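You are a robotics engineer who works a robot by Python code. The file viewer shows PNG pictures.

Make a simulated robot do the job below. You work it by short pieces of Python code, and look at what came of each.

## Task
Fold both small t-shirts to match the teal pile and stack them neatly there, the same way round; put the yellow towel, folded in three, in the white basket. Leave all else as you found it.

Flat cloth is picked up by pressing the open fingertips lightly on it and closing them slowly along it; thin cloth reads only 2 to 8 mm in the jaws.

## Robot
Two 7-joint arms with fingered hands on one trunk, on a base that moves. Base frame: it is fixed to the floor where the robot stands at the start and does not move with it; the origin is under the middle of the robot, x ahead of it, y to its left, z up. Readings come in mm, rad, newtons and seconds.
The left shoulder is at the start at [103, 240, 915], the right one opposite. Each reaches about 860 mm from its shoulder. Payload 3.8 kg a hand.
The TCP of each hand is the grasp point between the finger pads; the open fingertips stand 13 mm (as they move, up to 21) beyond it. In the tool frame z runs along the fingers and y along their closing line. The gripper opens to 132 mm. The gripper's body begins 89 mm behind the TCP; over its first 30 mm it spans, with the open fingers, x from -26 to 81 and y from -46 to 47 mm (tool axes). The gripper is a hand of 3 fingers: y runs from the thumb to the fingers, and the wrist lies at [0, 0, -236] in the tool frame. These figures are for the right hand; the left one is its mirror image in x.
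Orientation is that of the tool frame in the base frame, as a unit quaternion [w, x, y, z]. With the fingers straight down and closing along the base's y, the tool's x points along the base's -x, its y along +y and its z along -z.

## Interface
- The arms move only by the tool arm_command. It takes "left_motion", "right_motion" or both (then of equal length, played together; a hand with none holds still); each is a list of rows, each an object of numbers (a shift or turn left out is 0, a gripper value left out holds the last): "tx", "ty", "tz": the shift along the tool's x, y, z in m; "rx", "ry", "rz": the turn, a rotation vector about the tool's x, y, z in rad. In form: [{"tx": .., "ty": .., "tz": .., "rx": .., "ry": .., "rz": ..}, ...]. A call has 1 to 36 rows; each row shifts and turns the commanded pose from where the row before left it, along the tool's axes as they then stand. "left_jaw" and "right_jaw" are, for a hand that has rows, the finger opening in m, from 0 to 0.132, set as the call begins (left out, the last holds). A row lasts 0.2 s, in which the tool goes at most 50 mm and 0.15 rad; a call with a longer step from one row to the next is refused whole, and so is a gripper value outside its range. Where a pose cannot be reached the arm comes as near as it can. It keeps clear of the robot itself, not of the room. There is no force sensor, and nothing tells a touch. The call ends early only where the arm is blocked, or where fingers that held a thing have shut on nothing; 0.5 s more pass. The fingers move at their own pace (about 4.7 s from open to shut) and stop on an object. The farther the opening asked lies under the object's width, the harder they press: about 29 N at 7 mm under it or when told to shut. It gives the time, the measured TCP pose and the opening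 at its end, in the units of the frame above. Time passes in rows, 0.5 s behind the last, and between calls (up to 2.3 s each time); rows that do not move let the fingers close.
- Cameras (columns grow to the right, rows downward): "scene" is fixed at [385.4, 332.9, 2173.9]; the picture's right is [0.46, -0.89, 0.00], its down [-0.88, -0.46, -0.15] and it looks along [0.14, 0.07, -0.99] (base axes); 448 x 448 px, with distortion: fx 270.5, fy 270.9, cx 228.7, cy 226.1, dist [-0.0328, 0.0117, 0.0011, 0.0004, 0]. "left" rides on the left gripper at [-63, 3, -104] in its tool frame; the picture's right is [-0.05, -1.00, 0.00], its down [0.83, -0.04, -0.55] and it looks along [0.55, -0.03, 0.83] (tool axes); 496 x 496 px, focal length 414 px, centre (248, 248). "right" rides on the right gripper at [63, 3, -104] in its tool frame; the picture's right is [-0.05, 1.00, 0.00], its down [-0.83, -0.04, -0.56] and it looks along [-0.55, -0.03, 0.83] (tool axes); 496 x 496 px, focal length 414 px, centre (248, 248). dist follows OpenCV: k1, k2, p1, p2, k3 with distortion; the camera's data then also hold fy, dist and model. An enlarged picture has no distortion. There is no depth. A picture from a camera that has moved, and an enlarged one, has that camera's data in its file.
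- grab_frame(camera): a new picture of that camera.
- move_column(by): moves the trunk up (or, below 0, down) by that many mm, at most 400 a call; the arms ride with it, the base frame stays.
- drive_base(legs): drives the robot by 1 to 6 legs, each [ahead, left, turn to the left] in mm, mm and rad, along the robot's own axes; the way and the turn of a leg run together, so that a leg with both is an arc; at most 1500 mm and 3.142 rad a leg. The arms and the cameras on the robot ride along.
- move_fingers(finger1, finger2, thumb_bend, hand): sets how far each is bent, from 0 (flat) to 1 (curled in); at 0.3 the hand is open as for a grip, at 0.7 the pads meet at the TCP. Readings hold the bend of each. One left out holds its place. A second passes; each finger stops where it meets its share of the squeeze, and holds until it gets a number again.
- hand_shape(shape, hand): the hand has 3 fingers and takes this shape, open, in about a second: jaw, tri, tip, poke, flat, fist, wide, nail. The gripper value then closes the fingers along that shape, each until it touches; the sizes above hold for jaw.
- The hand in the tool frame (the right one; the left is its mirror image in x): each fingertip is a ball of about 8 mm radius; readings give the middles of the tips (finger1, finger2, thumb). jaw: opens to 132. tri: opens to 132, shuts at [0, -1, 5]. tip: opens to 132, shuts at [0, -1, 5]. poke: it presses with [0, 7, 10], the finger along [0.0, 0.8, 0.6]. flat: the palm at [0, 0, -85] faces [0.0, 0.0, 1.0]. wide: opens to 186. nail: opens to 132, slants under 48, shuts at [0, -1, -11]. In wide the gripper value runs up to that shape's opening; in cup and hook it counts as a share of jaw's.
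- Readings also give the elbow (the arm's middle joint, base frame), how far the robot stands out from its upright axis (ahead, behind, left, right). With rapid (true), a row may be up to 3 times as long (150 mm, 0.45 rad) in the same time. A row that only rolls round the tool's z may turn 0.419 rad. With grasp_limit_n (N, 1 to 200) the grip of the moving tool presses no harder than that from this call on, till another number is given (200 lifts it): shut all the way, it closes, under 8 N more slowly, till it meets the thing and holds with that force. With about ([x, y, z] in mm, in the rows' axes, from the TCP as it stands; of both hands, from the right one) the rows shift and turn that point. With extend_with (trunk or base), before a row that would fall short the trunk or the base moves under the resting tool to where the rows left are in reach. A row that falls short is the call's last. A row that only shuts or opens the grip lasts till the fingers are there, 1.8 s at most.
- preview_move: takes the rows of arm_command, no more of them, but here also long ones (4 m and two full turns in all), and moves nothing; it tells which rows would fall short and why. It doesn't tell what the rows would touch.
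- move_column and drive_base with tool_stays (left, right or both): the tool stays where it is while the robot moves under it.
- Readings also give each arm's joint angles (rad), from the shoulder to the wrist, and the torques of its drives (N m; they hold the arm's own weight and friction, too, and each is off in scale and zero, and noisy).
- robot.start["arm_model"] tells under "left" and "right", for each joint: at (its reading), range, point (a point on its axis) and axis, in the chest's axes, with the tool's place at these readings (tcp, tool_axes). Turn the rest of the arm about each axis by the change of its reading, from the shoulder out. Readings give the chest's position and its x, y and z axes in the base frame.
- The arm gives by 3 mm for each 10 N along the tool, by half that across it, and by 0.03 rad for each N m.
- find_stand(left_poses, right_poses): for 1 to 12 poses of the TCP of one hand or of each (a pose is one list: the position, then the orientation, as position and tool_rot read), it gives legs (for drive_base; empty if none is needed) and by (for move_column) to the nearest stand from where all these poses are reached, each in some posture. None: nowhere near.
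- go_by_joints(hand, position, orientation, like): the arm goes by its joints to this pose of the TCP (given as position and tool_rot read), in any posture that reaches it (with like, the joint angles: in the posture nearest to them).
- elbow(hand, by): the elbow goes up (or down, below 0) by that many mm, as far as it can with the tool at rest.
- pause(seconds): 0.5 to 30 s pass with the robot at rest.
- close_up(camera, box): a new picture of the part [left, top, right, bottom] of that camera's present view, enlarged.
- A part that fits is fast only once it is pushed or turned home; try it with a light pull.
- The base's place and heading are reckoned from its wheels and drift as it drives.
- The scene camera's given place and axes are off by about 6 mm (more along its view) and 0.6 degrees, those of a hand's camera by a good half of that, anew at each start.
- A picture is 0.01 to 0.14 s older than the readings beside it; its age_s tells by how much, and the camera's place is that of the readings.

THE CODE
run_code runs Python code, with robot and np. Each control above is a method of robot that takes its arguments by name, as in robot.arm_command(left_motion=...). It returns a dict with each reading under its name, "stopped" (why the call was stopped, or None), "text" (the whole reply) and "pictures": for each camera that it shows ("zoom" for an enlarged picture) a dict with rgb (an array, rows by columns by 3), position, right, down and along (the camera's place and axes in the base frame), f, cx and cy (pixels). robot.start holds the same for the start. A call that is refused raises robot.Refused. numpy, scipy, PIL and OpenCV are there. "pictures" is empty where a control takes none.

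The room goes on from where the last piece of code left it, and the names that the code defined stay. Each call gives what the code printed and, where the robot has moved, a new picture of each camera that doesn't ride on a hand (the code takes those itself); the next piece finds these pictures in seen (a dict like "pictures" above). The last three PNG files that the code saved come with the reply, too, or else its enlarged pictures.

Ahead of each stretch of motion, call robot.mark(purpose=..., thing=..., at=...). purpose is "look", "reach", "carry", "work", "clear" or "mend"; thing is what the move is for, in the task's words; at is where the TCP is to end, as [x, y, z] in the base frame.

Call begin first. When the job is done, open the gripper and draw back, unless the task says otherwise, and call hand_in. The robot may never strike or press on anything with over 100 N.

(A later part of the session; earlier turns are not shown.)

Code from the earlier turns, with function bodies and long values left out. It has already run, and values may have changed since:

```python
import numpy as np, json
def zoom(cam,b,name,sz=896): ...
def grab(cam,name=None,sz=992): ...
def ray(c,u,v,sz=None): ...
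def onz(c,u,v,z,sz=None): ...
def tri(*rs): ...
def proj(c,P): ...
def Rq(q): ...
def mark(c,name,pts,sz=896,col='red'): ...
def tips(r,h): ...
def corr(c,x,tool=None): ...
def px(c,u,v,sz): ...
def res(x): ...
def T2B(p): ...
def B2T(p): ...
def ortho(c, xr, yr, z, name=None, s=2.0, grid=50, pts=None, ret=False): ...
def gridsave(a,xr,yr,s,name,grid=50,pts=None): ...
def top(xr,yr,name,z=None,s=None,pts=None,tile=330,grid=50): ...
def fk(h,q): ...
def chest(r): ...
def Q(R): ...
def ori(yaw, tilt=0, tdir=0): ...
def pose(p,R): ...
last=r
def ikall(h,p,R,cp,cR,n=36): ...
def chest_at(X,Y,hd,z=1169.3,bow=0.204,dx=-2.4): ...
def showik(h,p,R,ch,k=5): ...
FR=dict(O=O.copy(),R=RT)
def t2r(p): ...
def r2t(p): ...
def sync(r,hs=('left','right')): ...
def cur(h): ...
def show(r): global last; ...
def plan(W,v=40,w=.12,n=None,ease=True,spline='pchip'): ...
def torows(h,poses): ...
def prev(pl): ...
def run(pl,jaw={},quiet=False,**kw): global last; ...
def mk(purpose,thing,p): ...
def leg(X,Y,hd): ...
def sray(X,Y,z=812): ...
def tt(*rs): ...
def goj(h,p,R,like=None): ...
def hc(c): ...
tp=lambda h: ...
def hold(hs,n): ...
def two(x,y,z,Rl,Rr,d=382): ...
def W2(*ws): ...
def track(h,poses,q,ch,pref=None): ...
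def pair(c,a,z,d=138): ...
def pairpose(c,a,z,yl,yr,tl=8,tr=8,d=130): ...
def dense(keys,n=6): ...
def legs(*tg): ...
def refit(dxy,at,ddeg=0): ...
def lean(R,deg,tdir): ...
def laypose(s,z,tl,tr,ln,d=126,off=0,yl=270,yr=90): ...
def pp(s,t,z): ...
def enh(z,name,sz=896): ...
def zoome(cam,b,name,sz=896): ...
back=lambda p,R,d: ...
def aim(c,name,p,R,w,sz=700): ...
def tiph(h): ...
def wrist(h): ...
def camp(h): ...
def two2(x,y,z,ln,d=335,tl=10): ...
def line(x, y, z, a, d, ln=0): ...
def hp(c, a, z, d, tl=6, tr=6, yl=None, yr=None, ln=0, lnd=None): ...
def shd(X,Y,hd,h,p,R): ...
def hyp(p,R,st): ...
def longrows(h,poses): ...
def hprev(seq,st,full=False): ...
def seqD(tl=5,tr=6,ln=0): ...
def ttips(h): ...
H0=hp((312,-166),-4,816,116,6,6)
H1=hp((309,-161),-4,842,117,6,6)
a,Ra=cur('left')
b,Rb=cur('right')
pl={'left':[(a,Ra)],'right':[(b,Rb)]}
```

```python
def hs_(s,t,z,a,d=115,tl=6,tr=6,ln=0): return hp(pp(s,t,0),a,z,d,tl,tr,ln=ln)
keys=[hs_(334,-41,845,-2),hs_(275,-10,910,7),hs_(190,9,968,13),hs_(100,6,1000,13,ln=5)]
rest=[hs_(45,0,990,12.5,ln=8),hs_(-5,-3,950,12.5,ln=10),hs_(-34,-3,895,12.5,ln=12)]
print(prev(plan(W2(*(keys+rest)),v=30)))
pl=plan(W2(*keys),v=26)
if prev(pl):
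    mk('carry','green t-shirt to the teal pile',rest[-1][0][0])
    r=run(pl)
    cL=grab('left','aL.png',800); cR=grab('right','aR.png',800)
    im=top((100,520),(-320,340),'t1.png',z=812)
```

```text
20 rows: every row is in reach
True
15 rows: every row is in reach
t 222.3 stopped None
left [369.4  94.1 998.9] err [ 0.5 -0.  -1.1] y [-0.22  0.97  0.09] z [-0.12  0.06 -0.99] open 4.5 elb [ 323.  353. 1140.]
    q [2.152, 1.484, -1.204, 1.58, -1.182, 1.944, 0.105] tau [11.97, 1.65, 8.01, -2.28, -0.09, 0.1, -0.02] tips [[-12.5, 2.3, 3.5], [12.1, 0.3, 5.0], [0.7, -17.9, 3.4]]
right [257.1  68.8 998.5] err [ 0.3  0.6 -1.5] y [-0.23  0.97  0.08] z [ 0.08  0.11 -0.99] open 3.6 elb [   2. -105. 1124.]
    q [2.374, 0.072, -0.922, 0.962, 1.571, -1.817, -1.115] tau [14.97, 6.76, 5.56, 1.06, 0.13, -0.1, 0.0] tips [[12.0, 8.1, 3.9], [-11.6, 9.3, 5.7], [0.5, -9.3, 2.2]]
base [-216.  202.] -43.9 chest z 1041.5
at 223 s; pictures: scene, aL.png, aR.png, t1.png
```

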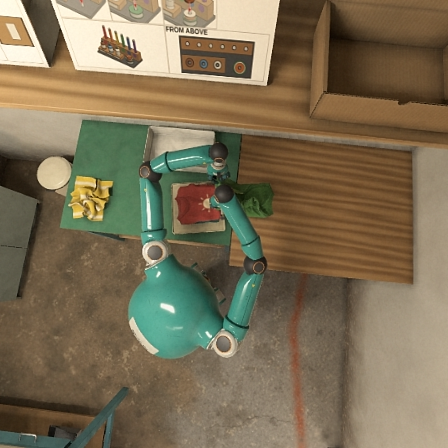

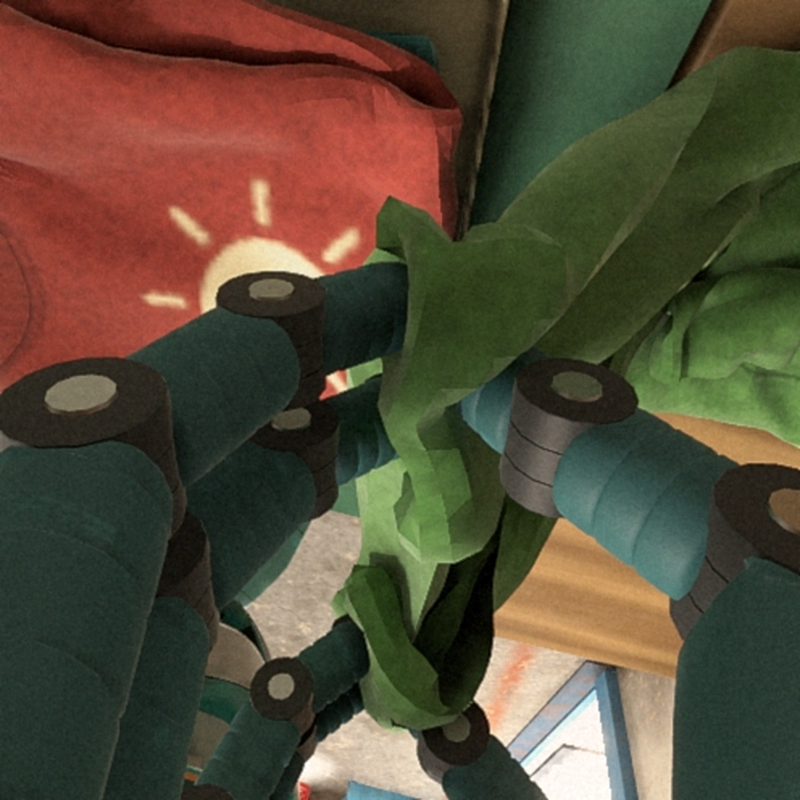

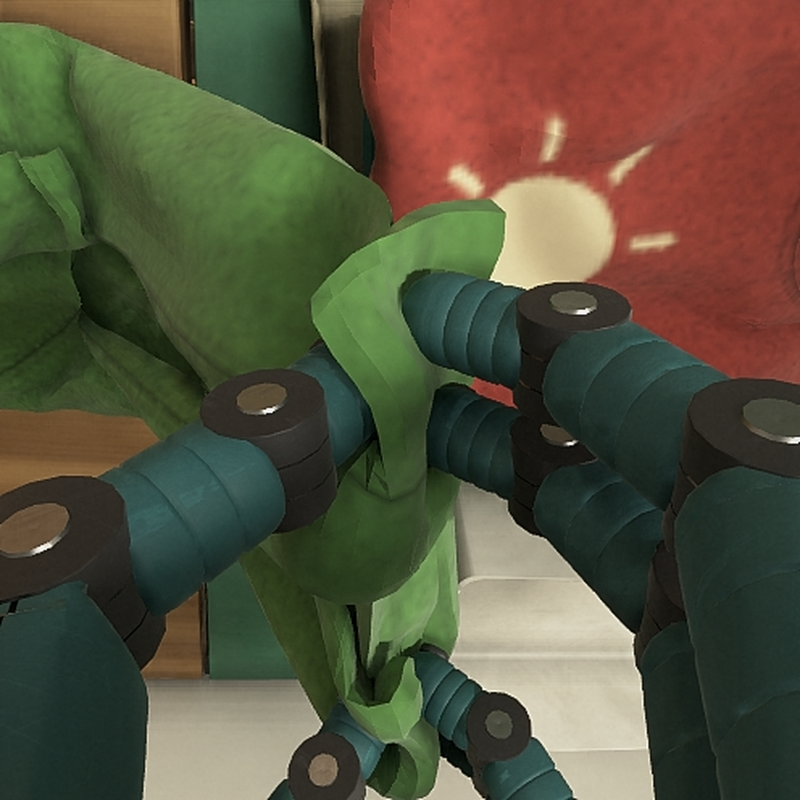

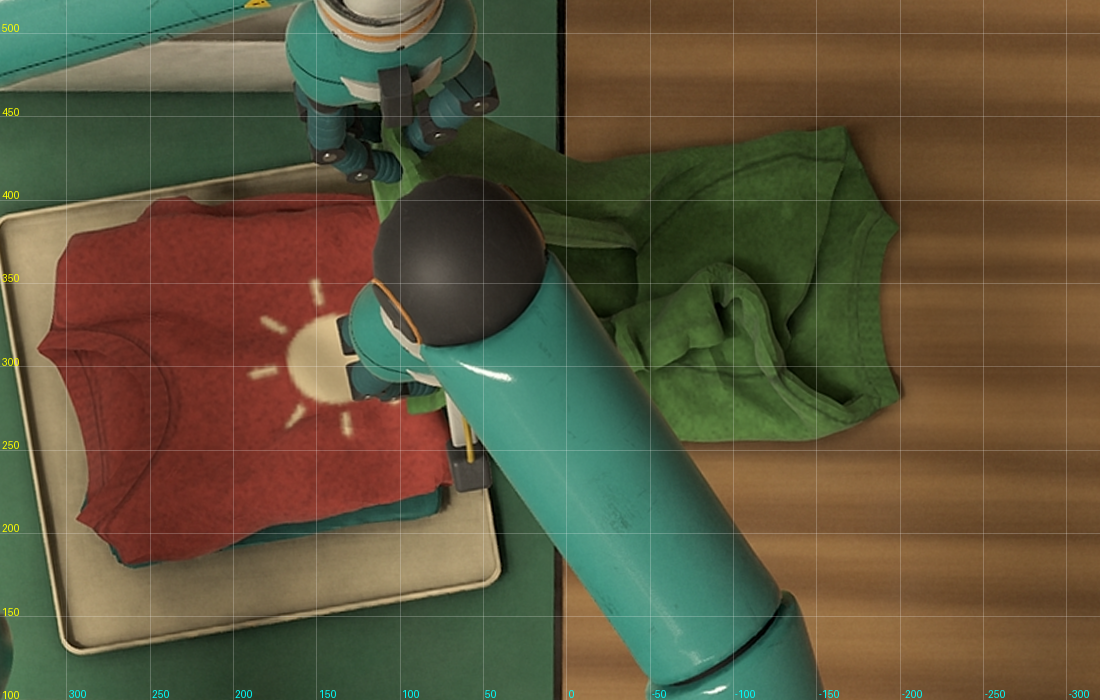

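```python
print(ttips('left').round(1),ttips('right').round(1))
im=top((200,440),(-20,180),'t2.png',z=994,grid=10)
for nm,(u,v,c) in {'sunR':(550,235,cR),'sunL':(262,292,cL)}.items():
    print(nm,[B2T(onz(c,u,v,z,800)).round(1) for z in (865,872)])
print(tt(ray(cL,163,299,800),ray(cR,655,242,800)))
```

```text
[[380.5  99.5 994.3]
 [357.   91.9 995.2]
 [372.3  76.8 994. ]] [[243.9  74.5 994. ]
 [266.7  81.  994.9]
 [258.9  59.9 995.5]]
sunR [array([300.9, 153.5, 865. ]), array([297.9, 150.6, 872. ])]
sunL [array([304.8, 152.3, 865. ]), array([309.5, 151.2, 872. ])]
(array([294.5, 189.5, 874.6]), [0.7, 0.7])
at 223 s; pictures: t2.png
```

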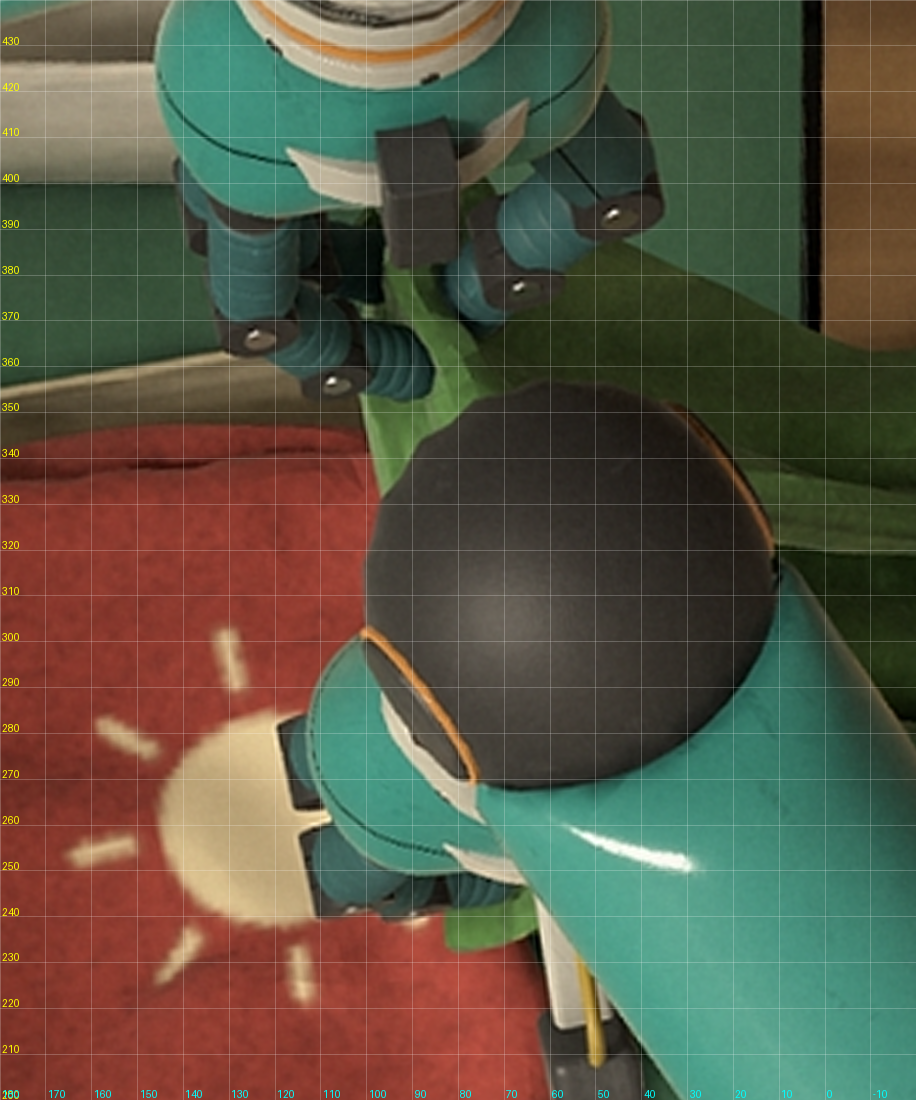

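```python
hL,hR=hc(cL),hc(cR)
print(tt(ray(hL,163,299,800),ray(hR,655,242,800)))
for nm,(u,v,c) in {'sunR':(550,235,hR),'sunL':(262,292,hL)}.items():
    print(nm,[B2T(onz(c,u,v,z,800)).round(1) for z in (865,872)])
```

```text
(array([277.3, 180.3, 874.6]), [0.7, 0.7])
sunR [array([283.9, 144.4, 865. ]), array([280.9, 141.4, 872. ])]
sunL [array([287.8, 143.2, 865. ]), array([292.5, 142.1, 872. ])]
at 223 s; pictures: none, as the robot has not moved
```

```python
import copy
pa=t2r(np.array([290.,-130,850])); pb=t2r(np.array([320.,90,990]))
FR0=copy.deepcopy(FR)
refit((-4.5,2),(320,90),1.1)
print(r2t(pa),r2t(pb))
if abs(r2t(pa)[0]-290)>2.5:
    FR.update(copy.deepcopy(FR0)); refit((-4.5,2),(320,90),-1.1); print('neg',r2t(pa),r2t(pb))
sync(last); print(cur('left')[0],cur('right')[0])
rest=[hs_(45,1,988,12.5,ln=8),hs_(-5,-3,950,12.5,ln=10),hs_(-36,-3,898,12.5,ln=12)]
pl=plan(W2(*rest),v=22)
if prev(pl):
    r=run(pl)
    cL=grab('left','aL.png',800); cR=grab('right','aR.png',800)
    im=top((100,520),(-220,340),'t1.png',z=872)
```

```text
[ 290.24286713 -131.46955331  850.        ] [324.46077582  87.91398008 990.        ]
[373.89573428  91.07533079 998.9       ] [261.12308092  67.94853568 998.5       ]
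11 rows: every row is in reach
t 226.0 stopped None
left [332.9 225.7 898.1] err [-0.1  0.6  0.1] y [-0.21  0.96  0.2 ] z [-0.15  0.17 -0.97] open 4.6 elb [ 291.  474. 1129.]
    q [1.895, 1.892, -1.257, 2.053, -1.171, 1.737, 0.072] tau [6.11, 2.58, 7.18, -2.08, -0.15, 0.14, -0.06] tips [[-12.5, 2.3, 3.5], [12.1, 0.3, 5.0], [0.7, -17.9, 3.4]]
right [220.4 200.7 898.1] err [-0.3  0.5  0.1] y [-0.21  0.96  0.21] z [ 0.05  0.22 -0.97] open 3.5 elb [  17.  -68. 1052.]
    q [2.204, -0.098, -0.995, 1.192, 1.527, -1.632, -0.815] tau [13.8, 4.72, 6.49, 1.81, 0.23, 0.22, 0.07] tips [[12.0, 8.1, 3.9], [-11.6, 9.3, 5.7], [0.5, -9.3, 2.2]]
base [-209.  210.] -45.0 chest z 1039.5
at 227 s; pictures: scene, aL.png, aR.png, t1.png
```

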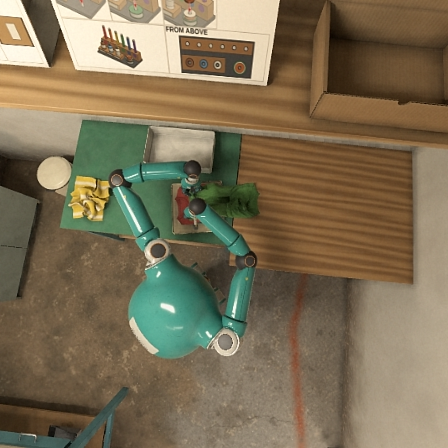

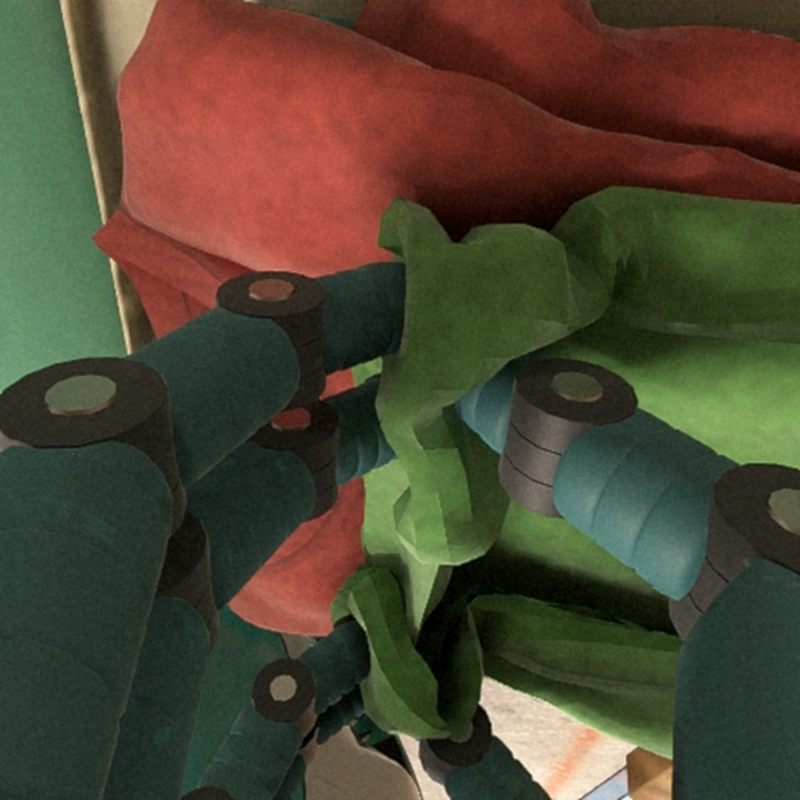

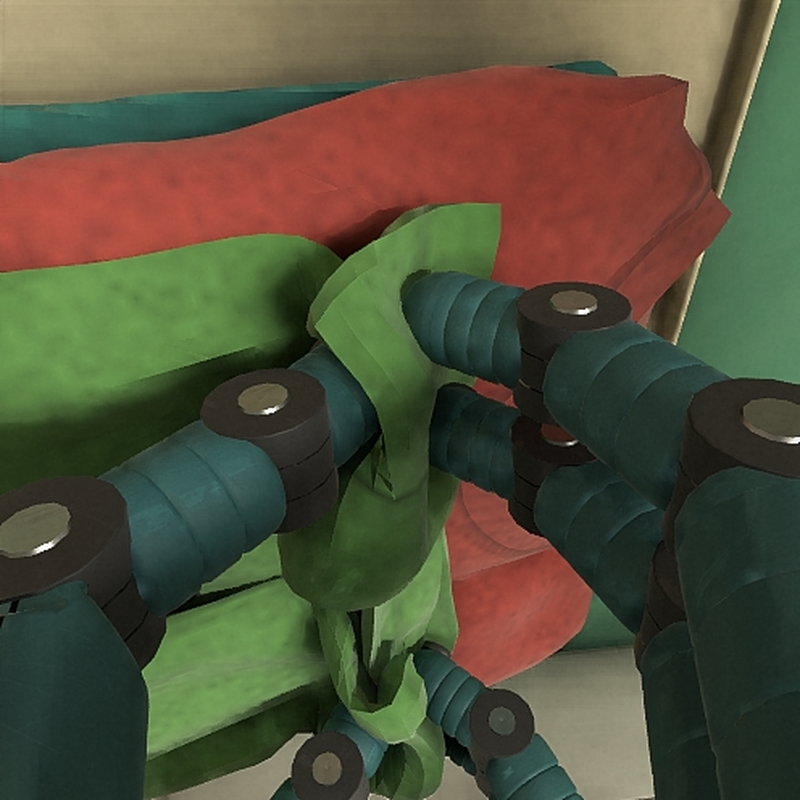

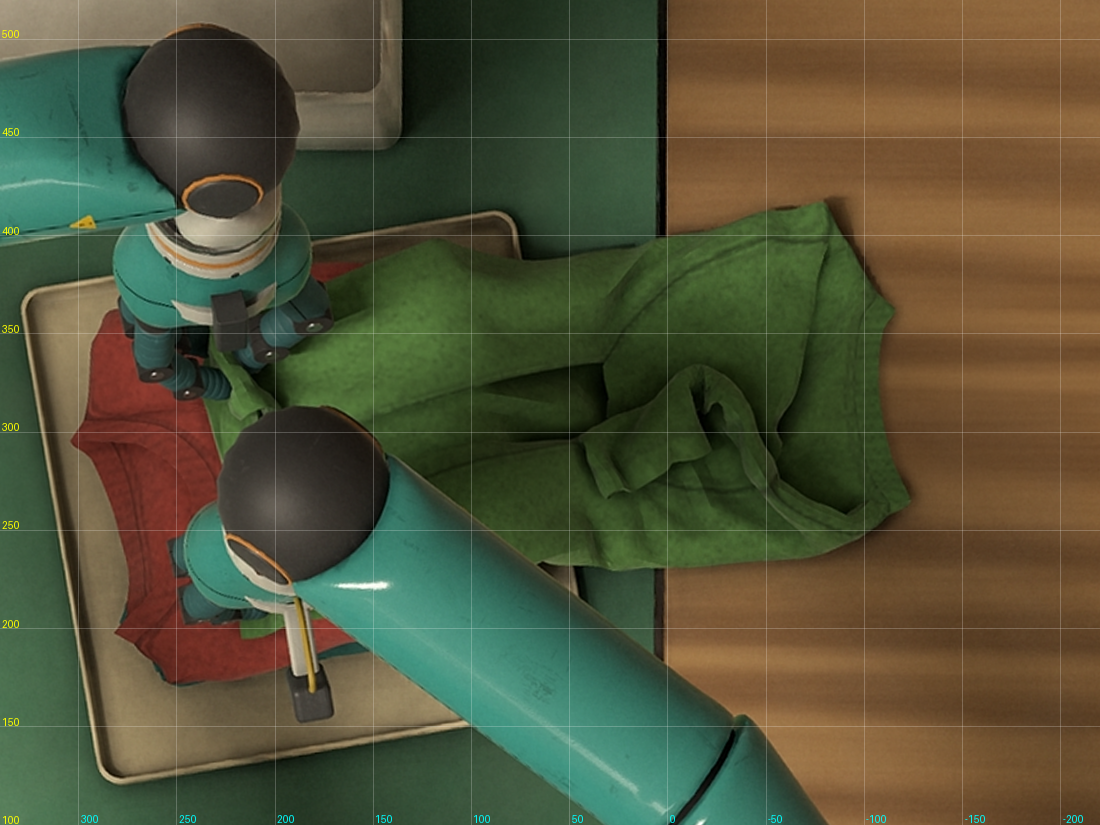

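```python
K=[(-37,-4,896,12),(-38,-5,894,11),(-40,-5,893,10),(-44,-5,893,8),(-50,-5,893,6),(-57,-5,894,4),(-64,-5,897,2),(-70,-5,905,0),(-73,-5,920,0),(-72,-5,940,0),(-66,-5,955,0)]
ks=[hs_(s,t,z,12.5,ln=l) for s,t,z,l in K]
pl={'left':[k[0] for k in ks],'right':[k[1] for k in ks]}
if prev(pl):
    mk('clear','green t-shirt hem',ks[-1][0][0])
    r=run(pl,jaw={'left':46,'right':46})
    cL=grab('left','aL.png',800); cR=grab('right','aR.png',800)
    im=top((180,500),(-200,120),'t1.png',z=812,grid=25)
```

```text
11 rows: every row is in reach
t 229.5 stopped None
left [324.8 254.8 954.8] err [-0.3  0.6 -0.2] y [-0.21  0.98  0.  ] z [-0.1  -0.02 -0.99] open 47.0 elb [ 237.  532. 1140.]
    q [2.033, 2.135, -1.237, 2.112, -1.063, 1.71, -0.065] tau [3.78, 0.52, 7.11, -3.02, 0.04, -0.01, 0.02] tips [[-12.5, 31.4, 4.6], [11.3, 31.1, 4.8], [-0.9, -31.5, 4.2]]
right [212.8 229.6 954.9] err [-0.   0.3 -0.1] y [-0.22  0.98  0.  ] z [ 0.1   0.02 -0.99] open 46.3 elb [  11.   -6. 1122.]
    q [2.498, -0.194, -1.016, 1.033, 1.604, -1.717, -0.787] tau [11.38, 7.56, 5.66, 0.29, -0.01, 0.08, 0.14] tips [[11.1, 30.9, 5.4], [-11.5, 30.2, 5.0], [-0.7, -31.8, 3.4]]
base [-209.  210.] -45.0 chest z 1039.6
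at 229 s; pictures: scene, aL.png, aR.png, t1.png
```

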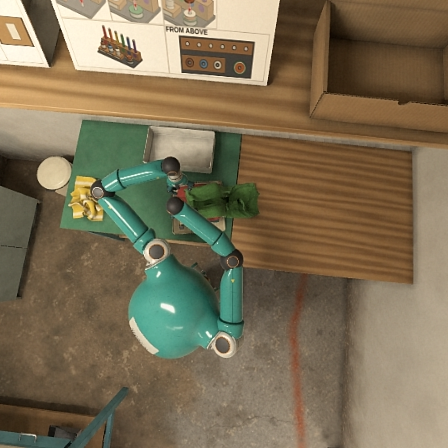

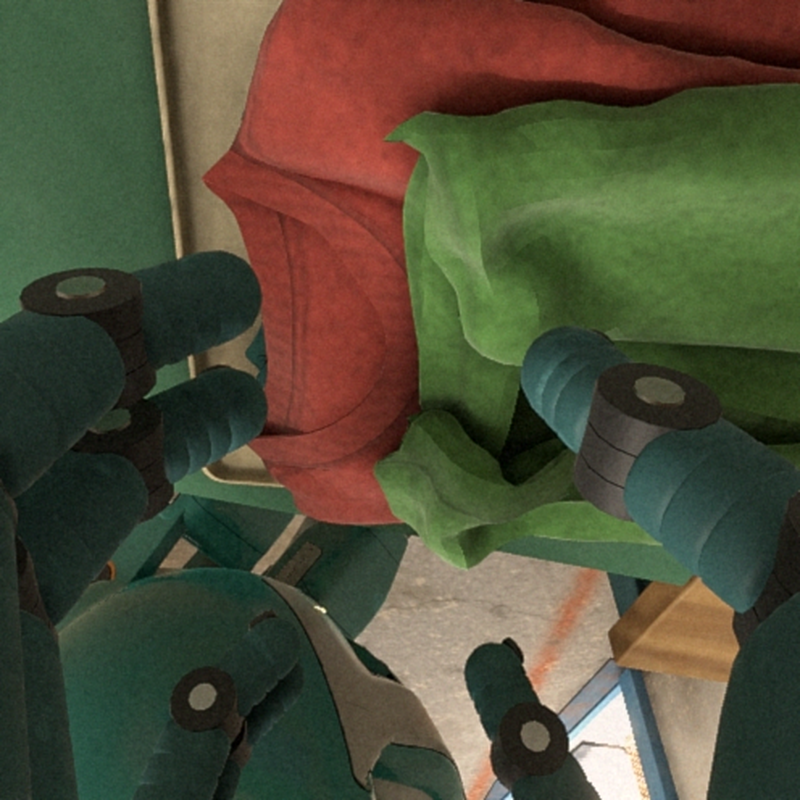

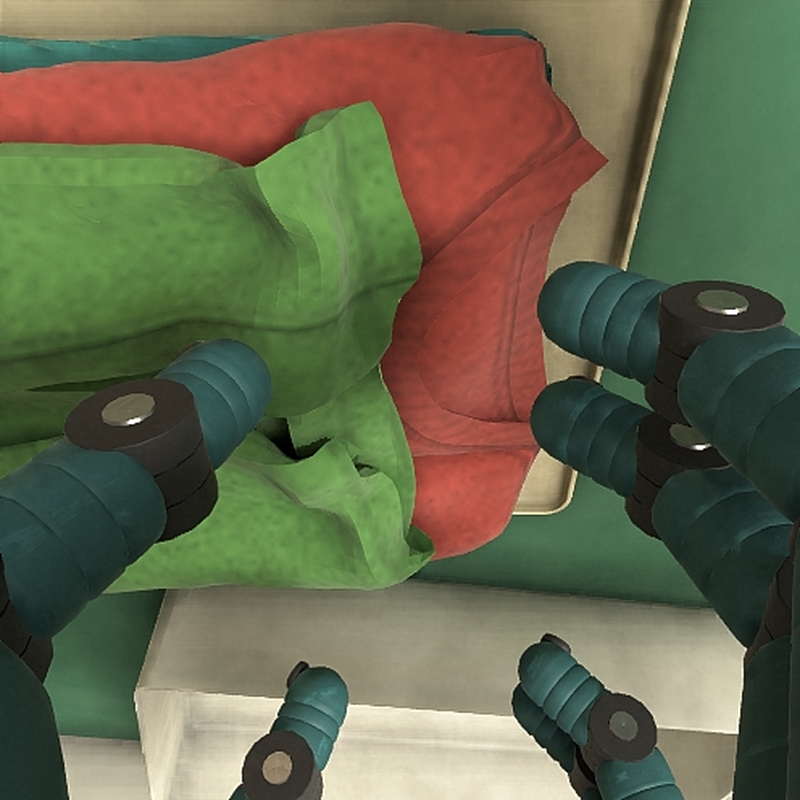

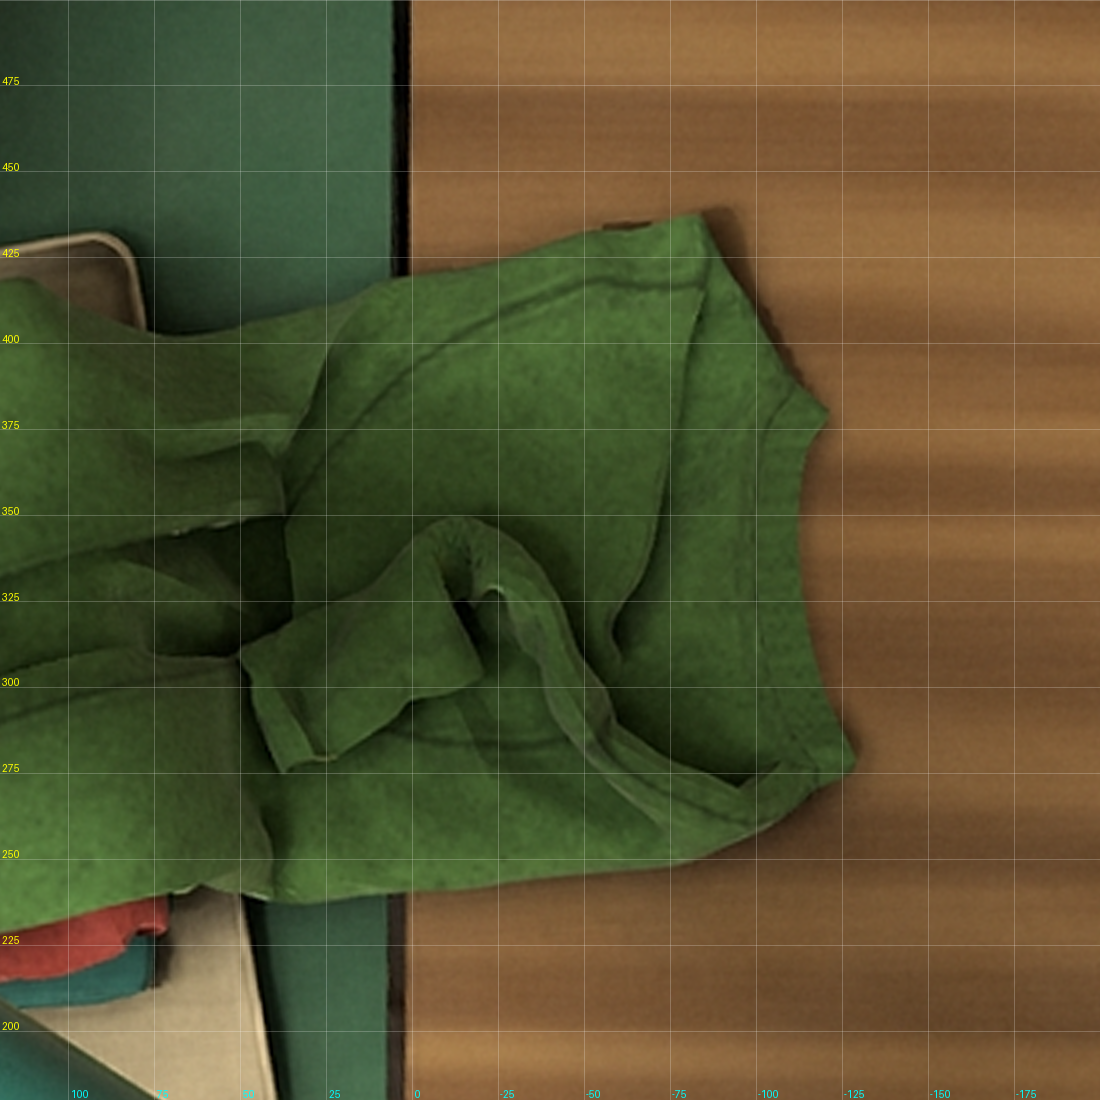

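```python
pL=np.array([404,-84,816.]);pR=np.array([267,-93,818.])
Rl=lean(lean(ori(100),4,185),4,95); Rr=lean(lean(ori(78),4,5),3,80)
mid=hs_(130,0,950,9,d=130,tl=5,tr=5)
pl=plan(W2(mid,((pL+[-3,14,52],Rl),(pR+[-1,14,52],Rr))),v=42)
if prev(pl):
    mk('reach','green t-shirt shoulders',pL)
    r=run(pl,jaw={'left':36,'right':36})
    cL=hc(grab('left')); cR=hc(grab('right'))
    aim(cL,'aL.png',pL,Rl,36,sz=900);aim(cR,'aR.png',pR,Rr,36,sz=900)
    im=top((130,450),(0,360),'t2.png',z=882,grid=25)
```

```text
11 rows: every row is in reach
t 232.2 stopped None
left [400.3 -70.3 867.7] err [-0.7 -0.3 -0.3] y [-0.17  0.98  0.08] z [-0.07  0.06 -1.  ] open 35.7 elb [ 329.  199. 1083.]
    q [2.047, 0.993, -1.321, 1.115, -1.41, 1.707, -0.023] tau [15.99, 3.11, 6.93, -0.13, -0.06, -0.04, -0.04] tips [[-11.4, 26.0, 5.2], [12.1, 25.3, 5.0], [0.1, -27.1, 4.1]]
right [265.9 -78.9 869.5] err [-0.1  0.1 -0.5] y [0.21 0.98 0.07] z [ 0.08  0.06 -1.  ] open 35.7 elb [ -29. -195. 1055.]
    q [2.117, 0.316, -1.121, 1.103, 1.511, -1.651, -0.901] tau [17.06, 3.9, 6.23, 1.41, -0.01, 0.1, 0.02] tips [[11.9, 25.8, 4.8], [-12.8, 24.8, 5.0], [-0.2, -27.8, 4.2]]
base [-209.  210.] -45.0 chest z 1039.2
at 232 s; pictures: scene, aL.png, aR.png, t2.png
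```

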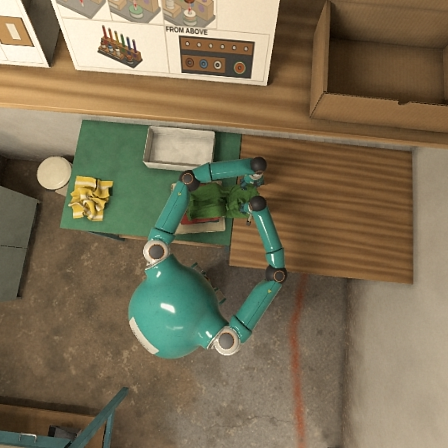

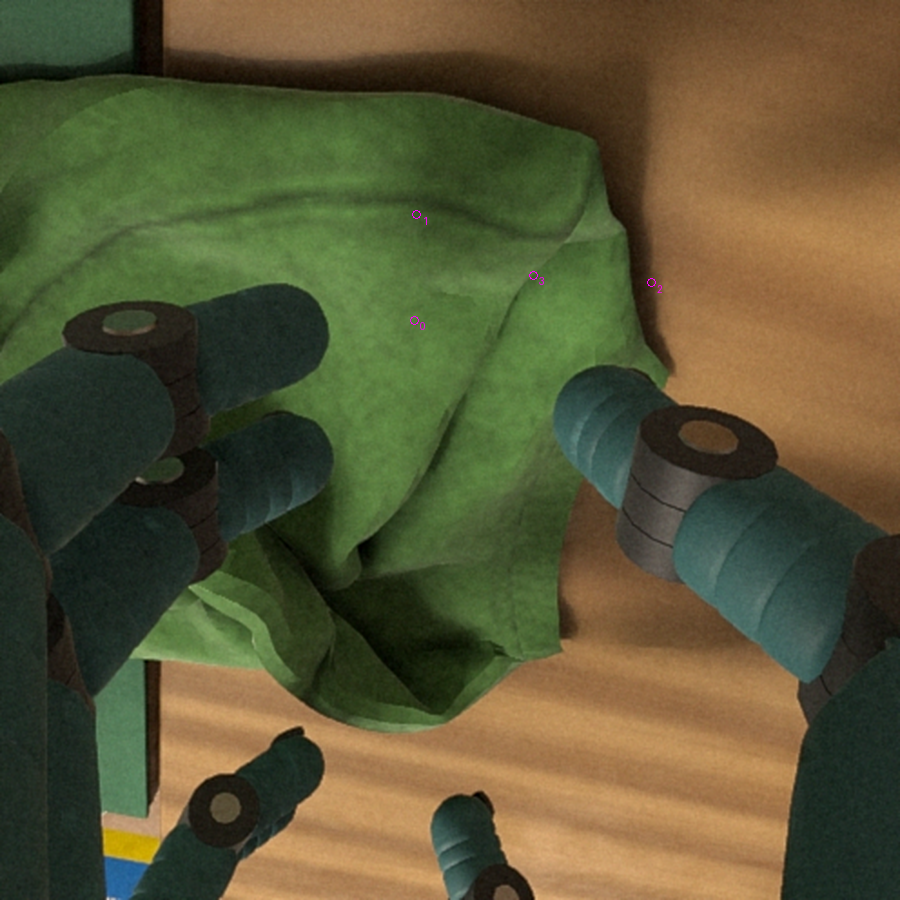

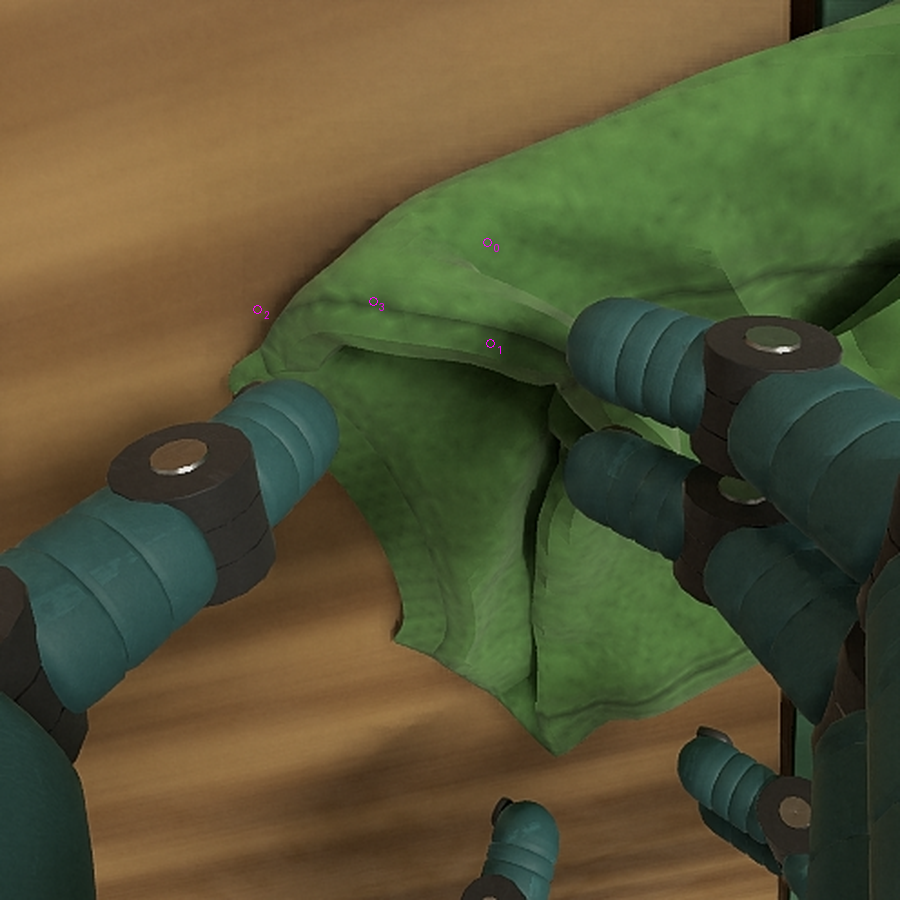

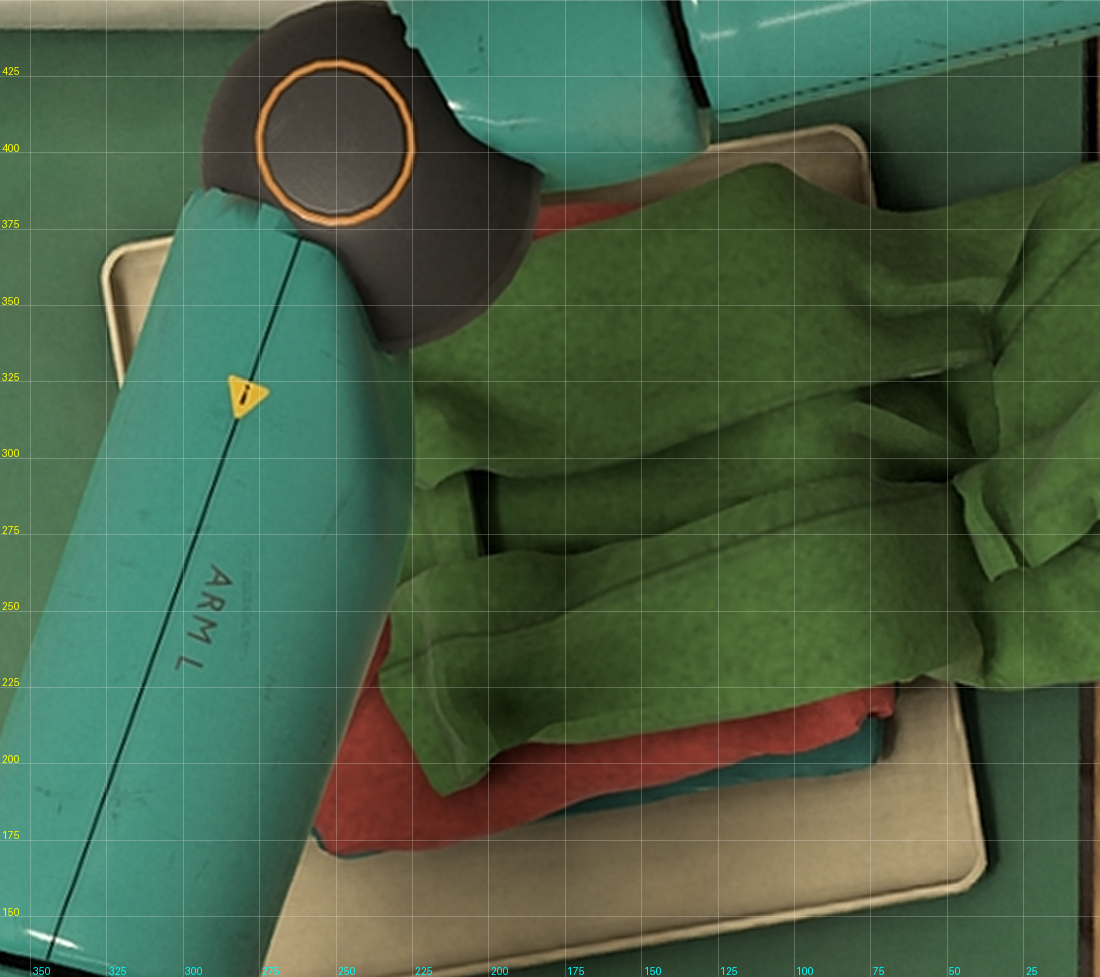

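```python
pL=np.array([406,-89,816.]);pR=np.array([264,-98,818.])
pl=plan(W2(((pL+[0,0,22],Rl),(pR+[0,0,22],Rr)),((pL,Rl),(pR,Rr))),v=20)
if prev(pl):
    r=run(pl)
    cL=grab('left','aL.png',800); cR=grab('right','aR.png',800)
```

```text
5 rows: every row is in reach
t 233.6 stopped None
left [405.7 -88.2 817.8] err [-0.3  0.8  1.8] y [-0.17  0.98  0.07] z [-0.07  0.06 -1.  ] open 36.0 elb [ 322.  177. 1062.]
    q [1.997, 0.908, -1.379, 1.009, -1.422, 1.609, -0.072] tau [14.89, 2.53, 5.48, 0.25, 0.16, -0.09, 0.05] tips [[-11.4, 26.0, 5.2], [12.1, 25.3, 5.0], [0.1, -27.1, 4.1]]
right [263.8 -97.4 820.6] err [-0.2  0.6  2.6] y [0.21 0.98 0.07] z [ 0.08  0.06 -1.  ] open 36.0 elb [ -37. -205. 1027.]
    q [2.023, 0.332, -1.148, 1.117, 1.456, -1.585, -0.939] tau [15.04, 3.07, 4.85, 0.97, -0.03, 0.13, 0.04] tips [[12.5, 25.4, 4.8], [-12.8, 24.8, 5.0], [-0.2, -27.8, 4.2]]
base [-209.  210.] -45.0 chest z 1040.8
at 234 s; pictures: scene, aL.png, aR.png
```

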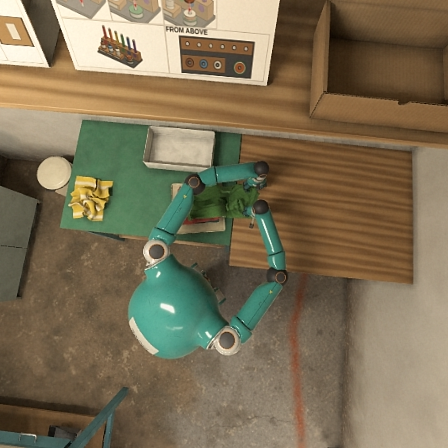

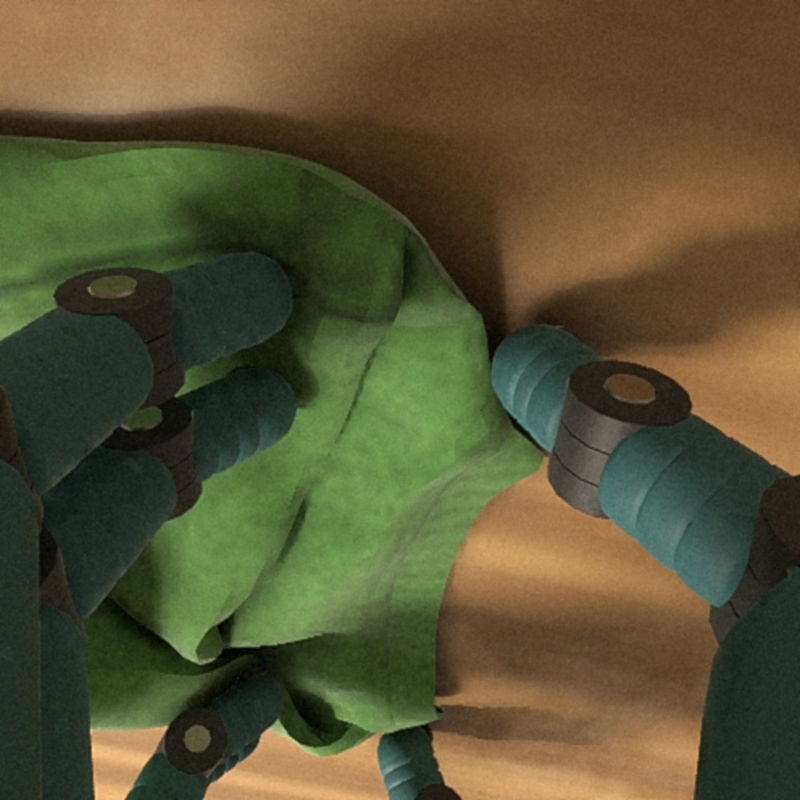

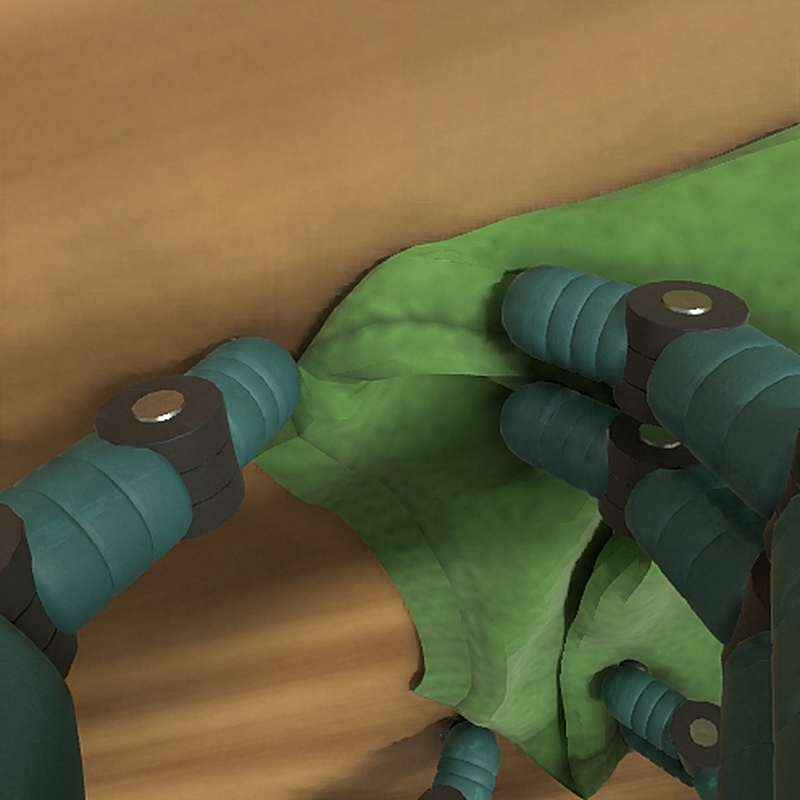

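```python
pl={'left':[(pL-[0,0,1],Rl)],'right':[(pR,Rr)]}
r=run(pl,jaw={'left':0,'right':0})
cL=grab('left','aL.png',800); cR=grab('right','aR.png',800)
im=top((180,500),(-200,120),'t1.png',z=812,grid=25)
```

```text
t 234.4 stopped None
left [405.4 -87.6 817.7] err [-0.6  1.4  2.7] y [-0.17  0.98  0.08] z [-0.07  0.06 -1.  ] open 24.1 elb [ 322.  177. 1062.]
    q [1.998, 0.908, -1.379, 1.009, -1.421, 1.611, -0.072] tau [15.01, 1.87, 5.4, -0.79, 0.01, -0.37, -0.07] tips [[-11.7, 21.0, 4.7], [12.0, 20.1, 5.9], [0.0, -19.9, 4.0]]
right [263.7 -96.2 821.1] err [-0.3  1.8  3.1] y [0.21 0.98 0.08] z [ 0.08  0.06 -0.99] open 22.7 elb [ -37. -205. 1027.]
    q [2.025, 0.332, -1.147, 1.115, 1.459, -1.583, -0.939] tau [14.58, 4.47, 4.07, 0.94, -0.41, -0.31, 0.06] tips [[11.7, 22.4, 5.4], [-12.5, 19.0, 4.5], [0.3, -19.5, 3.7]]
base [-209.  210.] -45.0 chest z 1040.7
at 236 s; pictures: scene, aL.png, aR.png, t1.png
```

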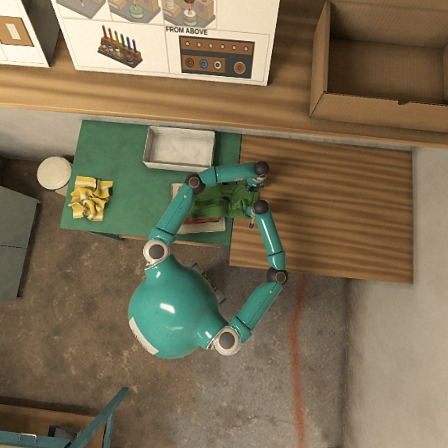

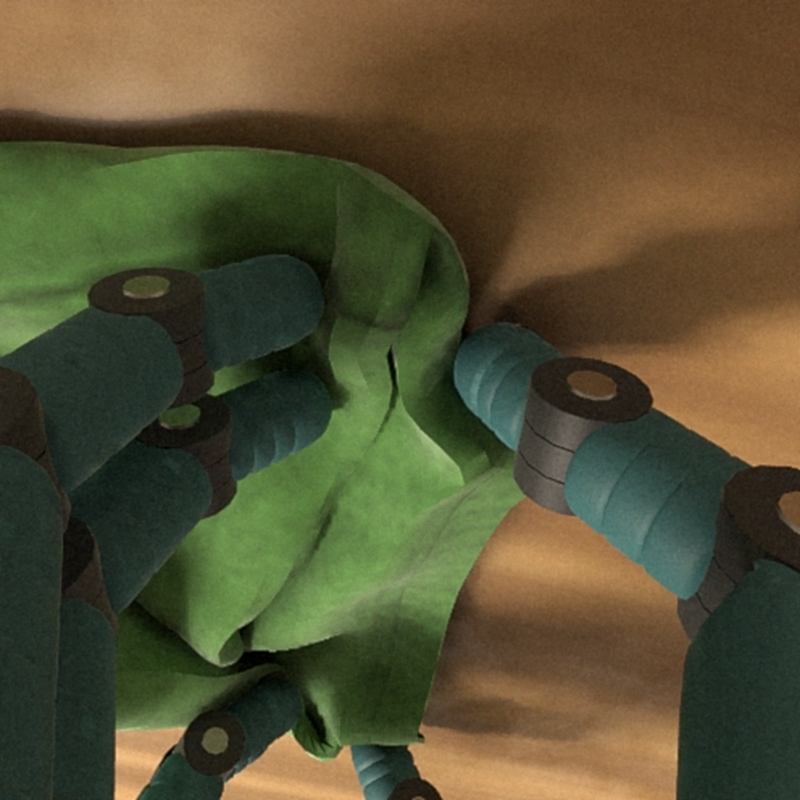

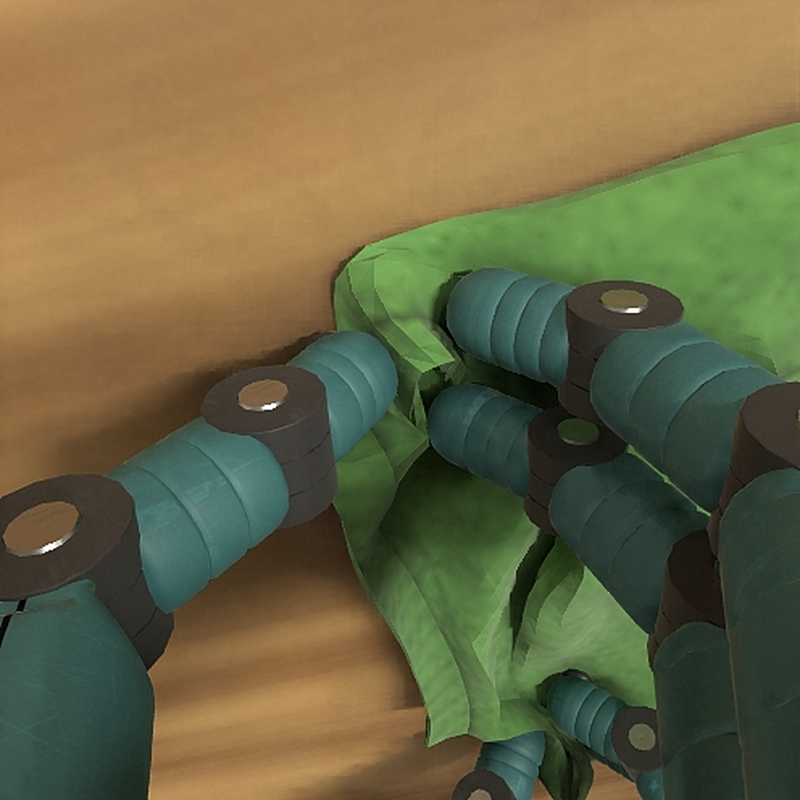

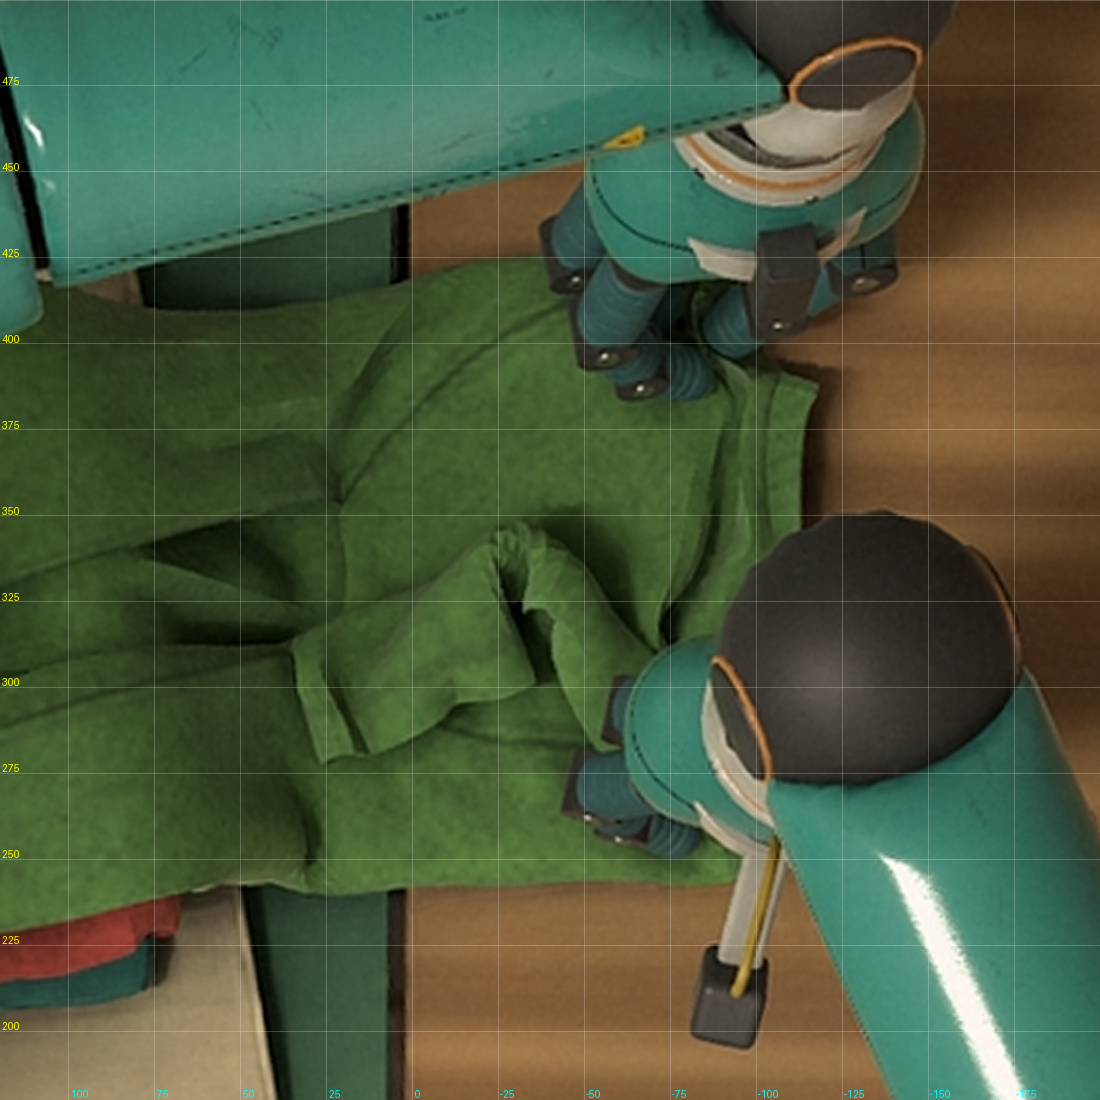

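```python
cL=grab('left','aL.png',800); cR=grab('right','aR.png',800)
def st_(p): 
    d=np.array(p[:2])-np.array([287,178]); return round(d@np.array([0.199,-0.98]),1),round(d@np.array([0.98,0.199]),1)
print(st_(pL),st_(pR),np.linalg.norm(pL-pR))
def hq(s,t,z,a,d=140,ln=0,yl=0,yr=0,tl=4,tr=4): return hp(pp(s,t,0),a,z,d,tl,tr,yl=a+90+yl,yr=a+90+yr,ln=ln)
for ln in [-10,-20,-30]:
    keys=[hq(245,2,860,6,ln=2,yl=4,yr=-12),hq(195,2,980,9,ln=0,yl=2,yr=-6),hq(110,0,1065,11.5,ln=0),hq(15,-2,1040,12,ln=ln*.5),hq(-55,-2,975,12,ln=ln*.8),hq(-90,-2,920,12,ln=ln),hq(-125,-2,925,12,ln=ln*.7)]
    print(ln,prev(plan(W2(*keys),v=30)))
```

```text
(np.float64(285.3), np.float64(63.5)) (np.float64(265.9), np.float64(-77.5)) 142.29898102235308
23 rows: every row is in reach
-10 True
23 rows: every row is in reach
-20 True
23 rows: left hand would fall short: row 21 (row 21: joint 2 at its end (1 is at the shoulder); short by 11.0 mm and 0.0 rad; another posture of the arm reaches the last pose; with extend_with the robot looks for a place from which the rows are in reach) | right hand would fall short: row 20, 21 (row 20: joint 1, 2 at its end (1 is at the shoulder); short by 6.0 mm and 0.017 rad; no clear posture reaches the last pose from here; it does with the base 0.0 mm ahead and 200.0 to the left; with extend_with the robot looks for a place from which the rows are in reach)
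-30 False
at 236 s; pictures: scene, aL.png, aR.png
```

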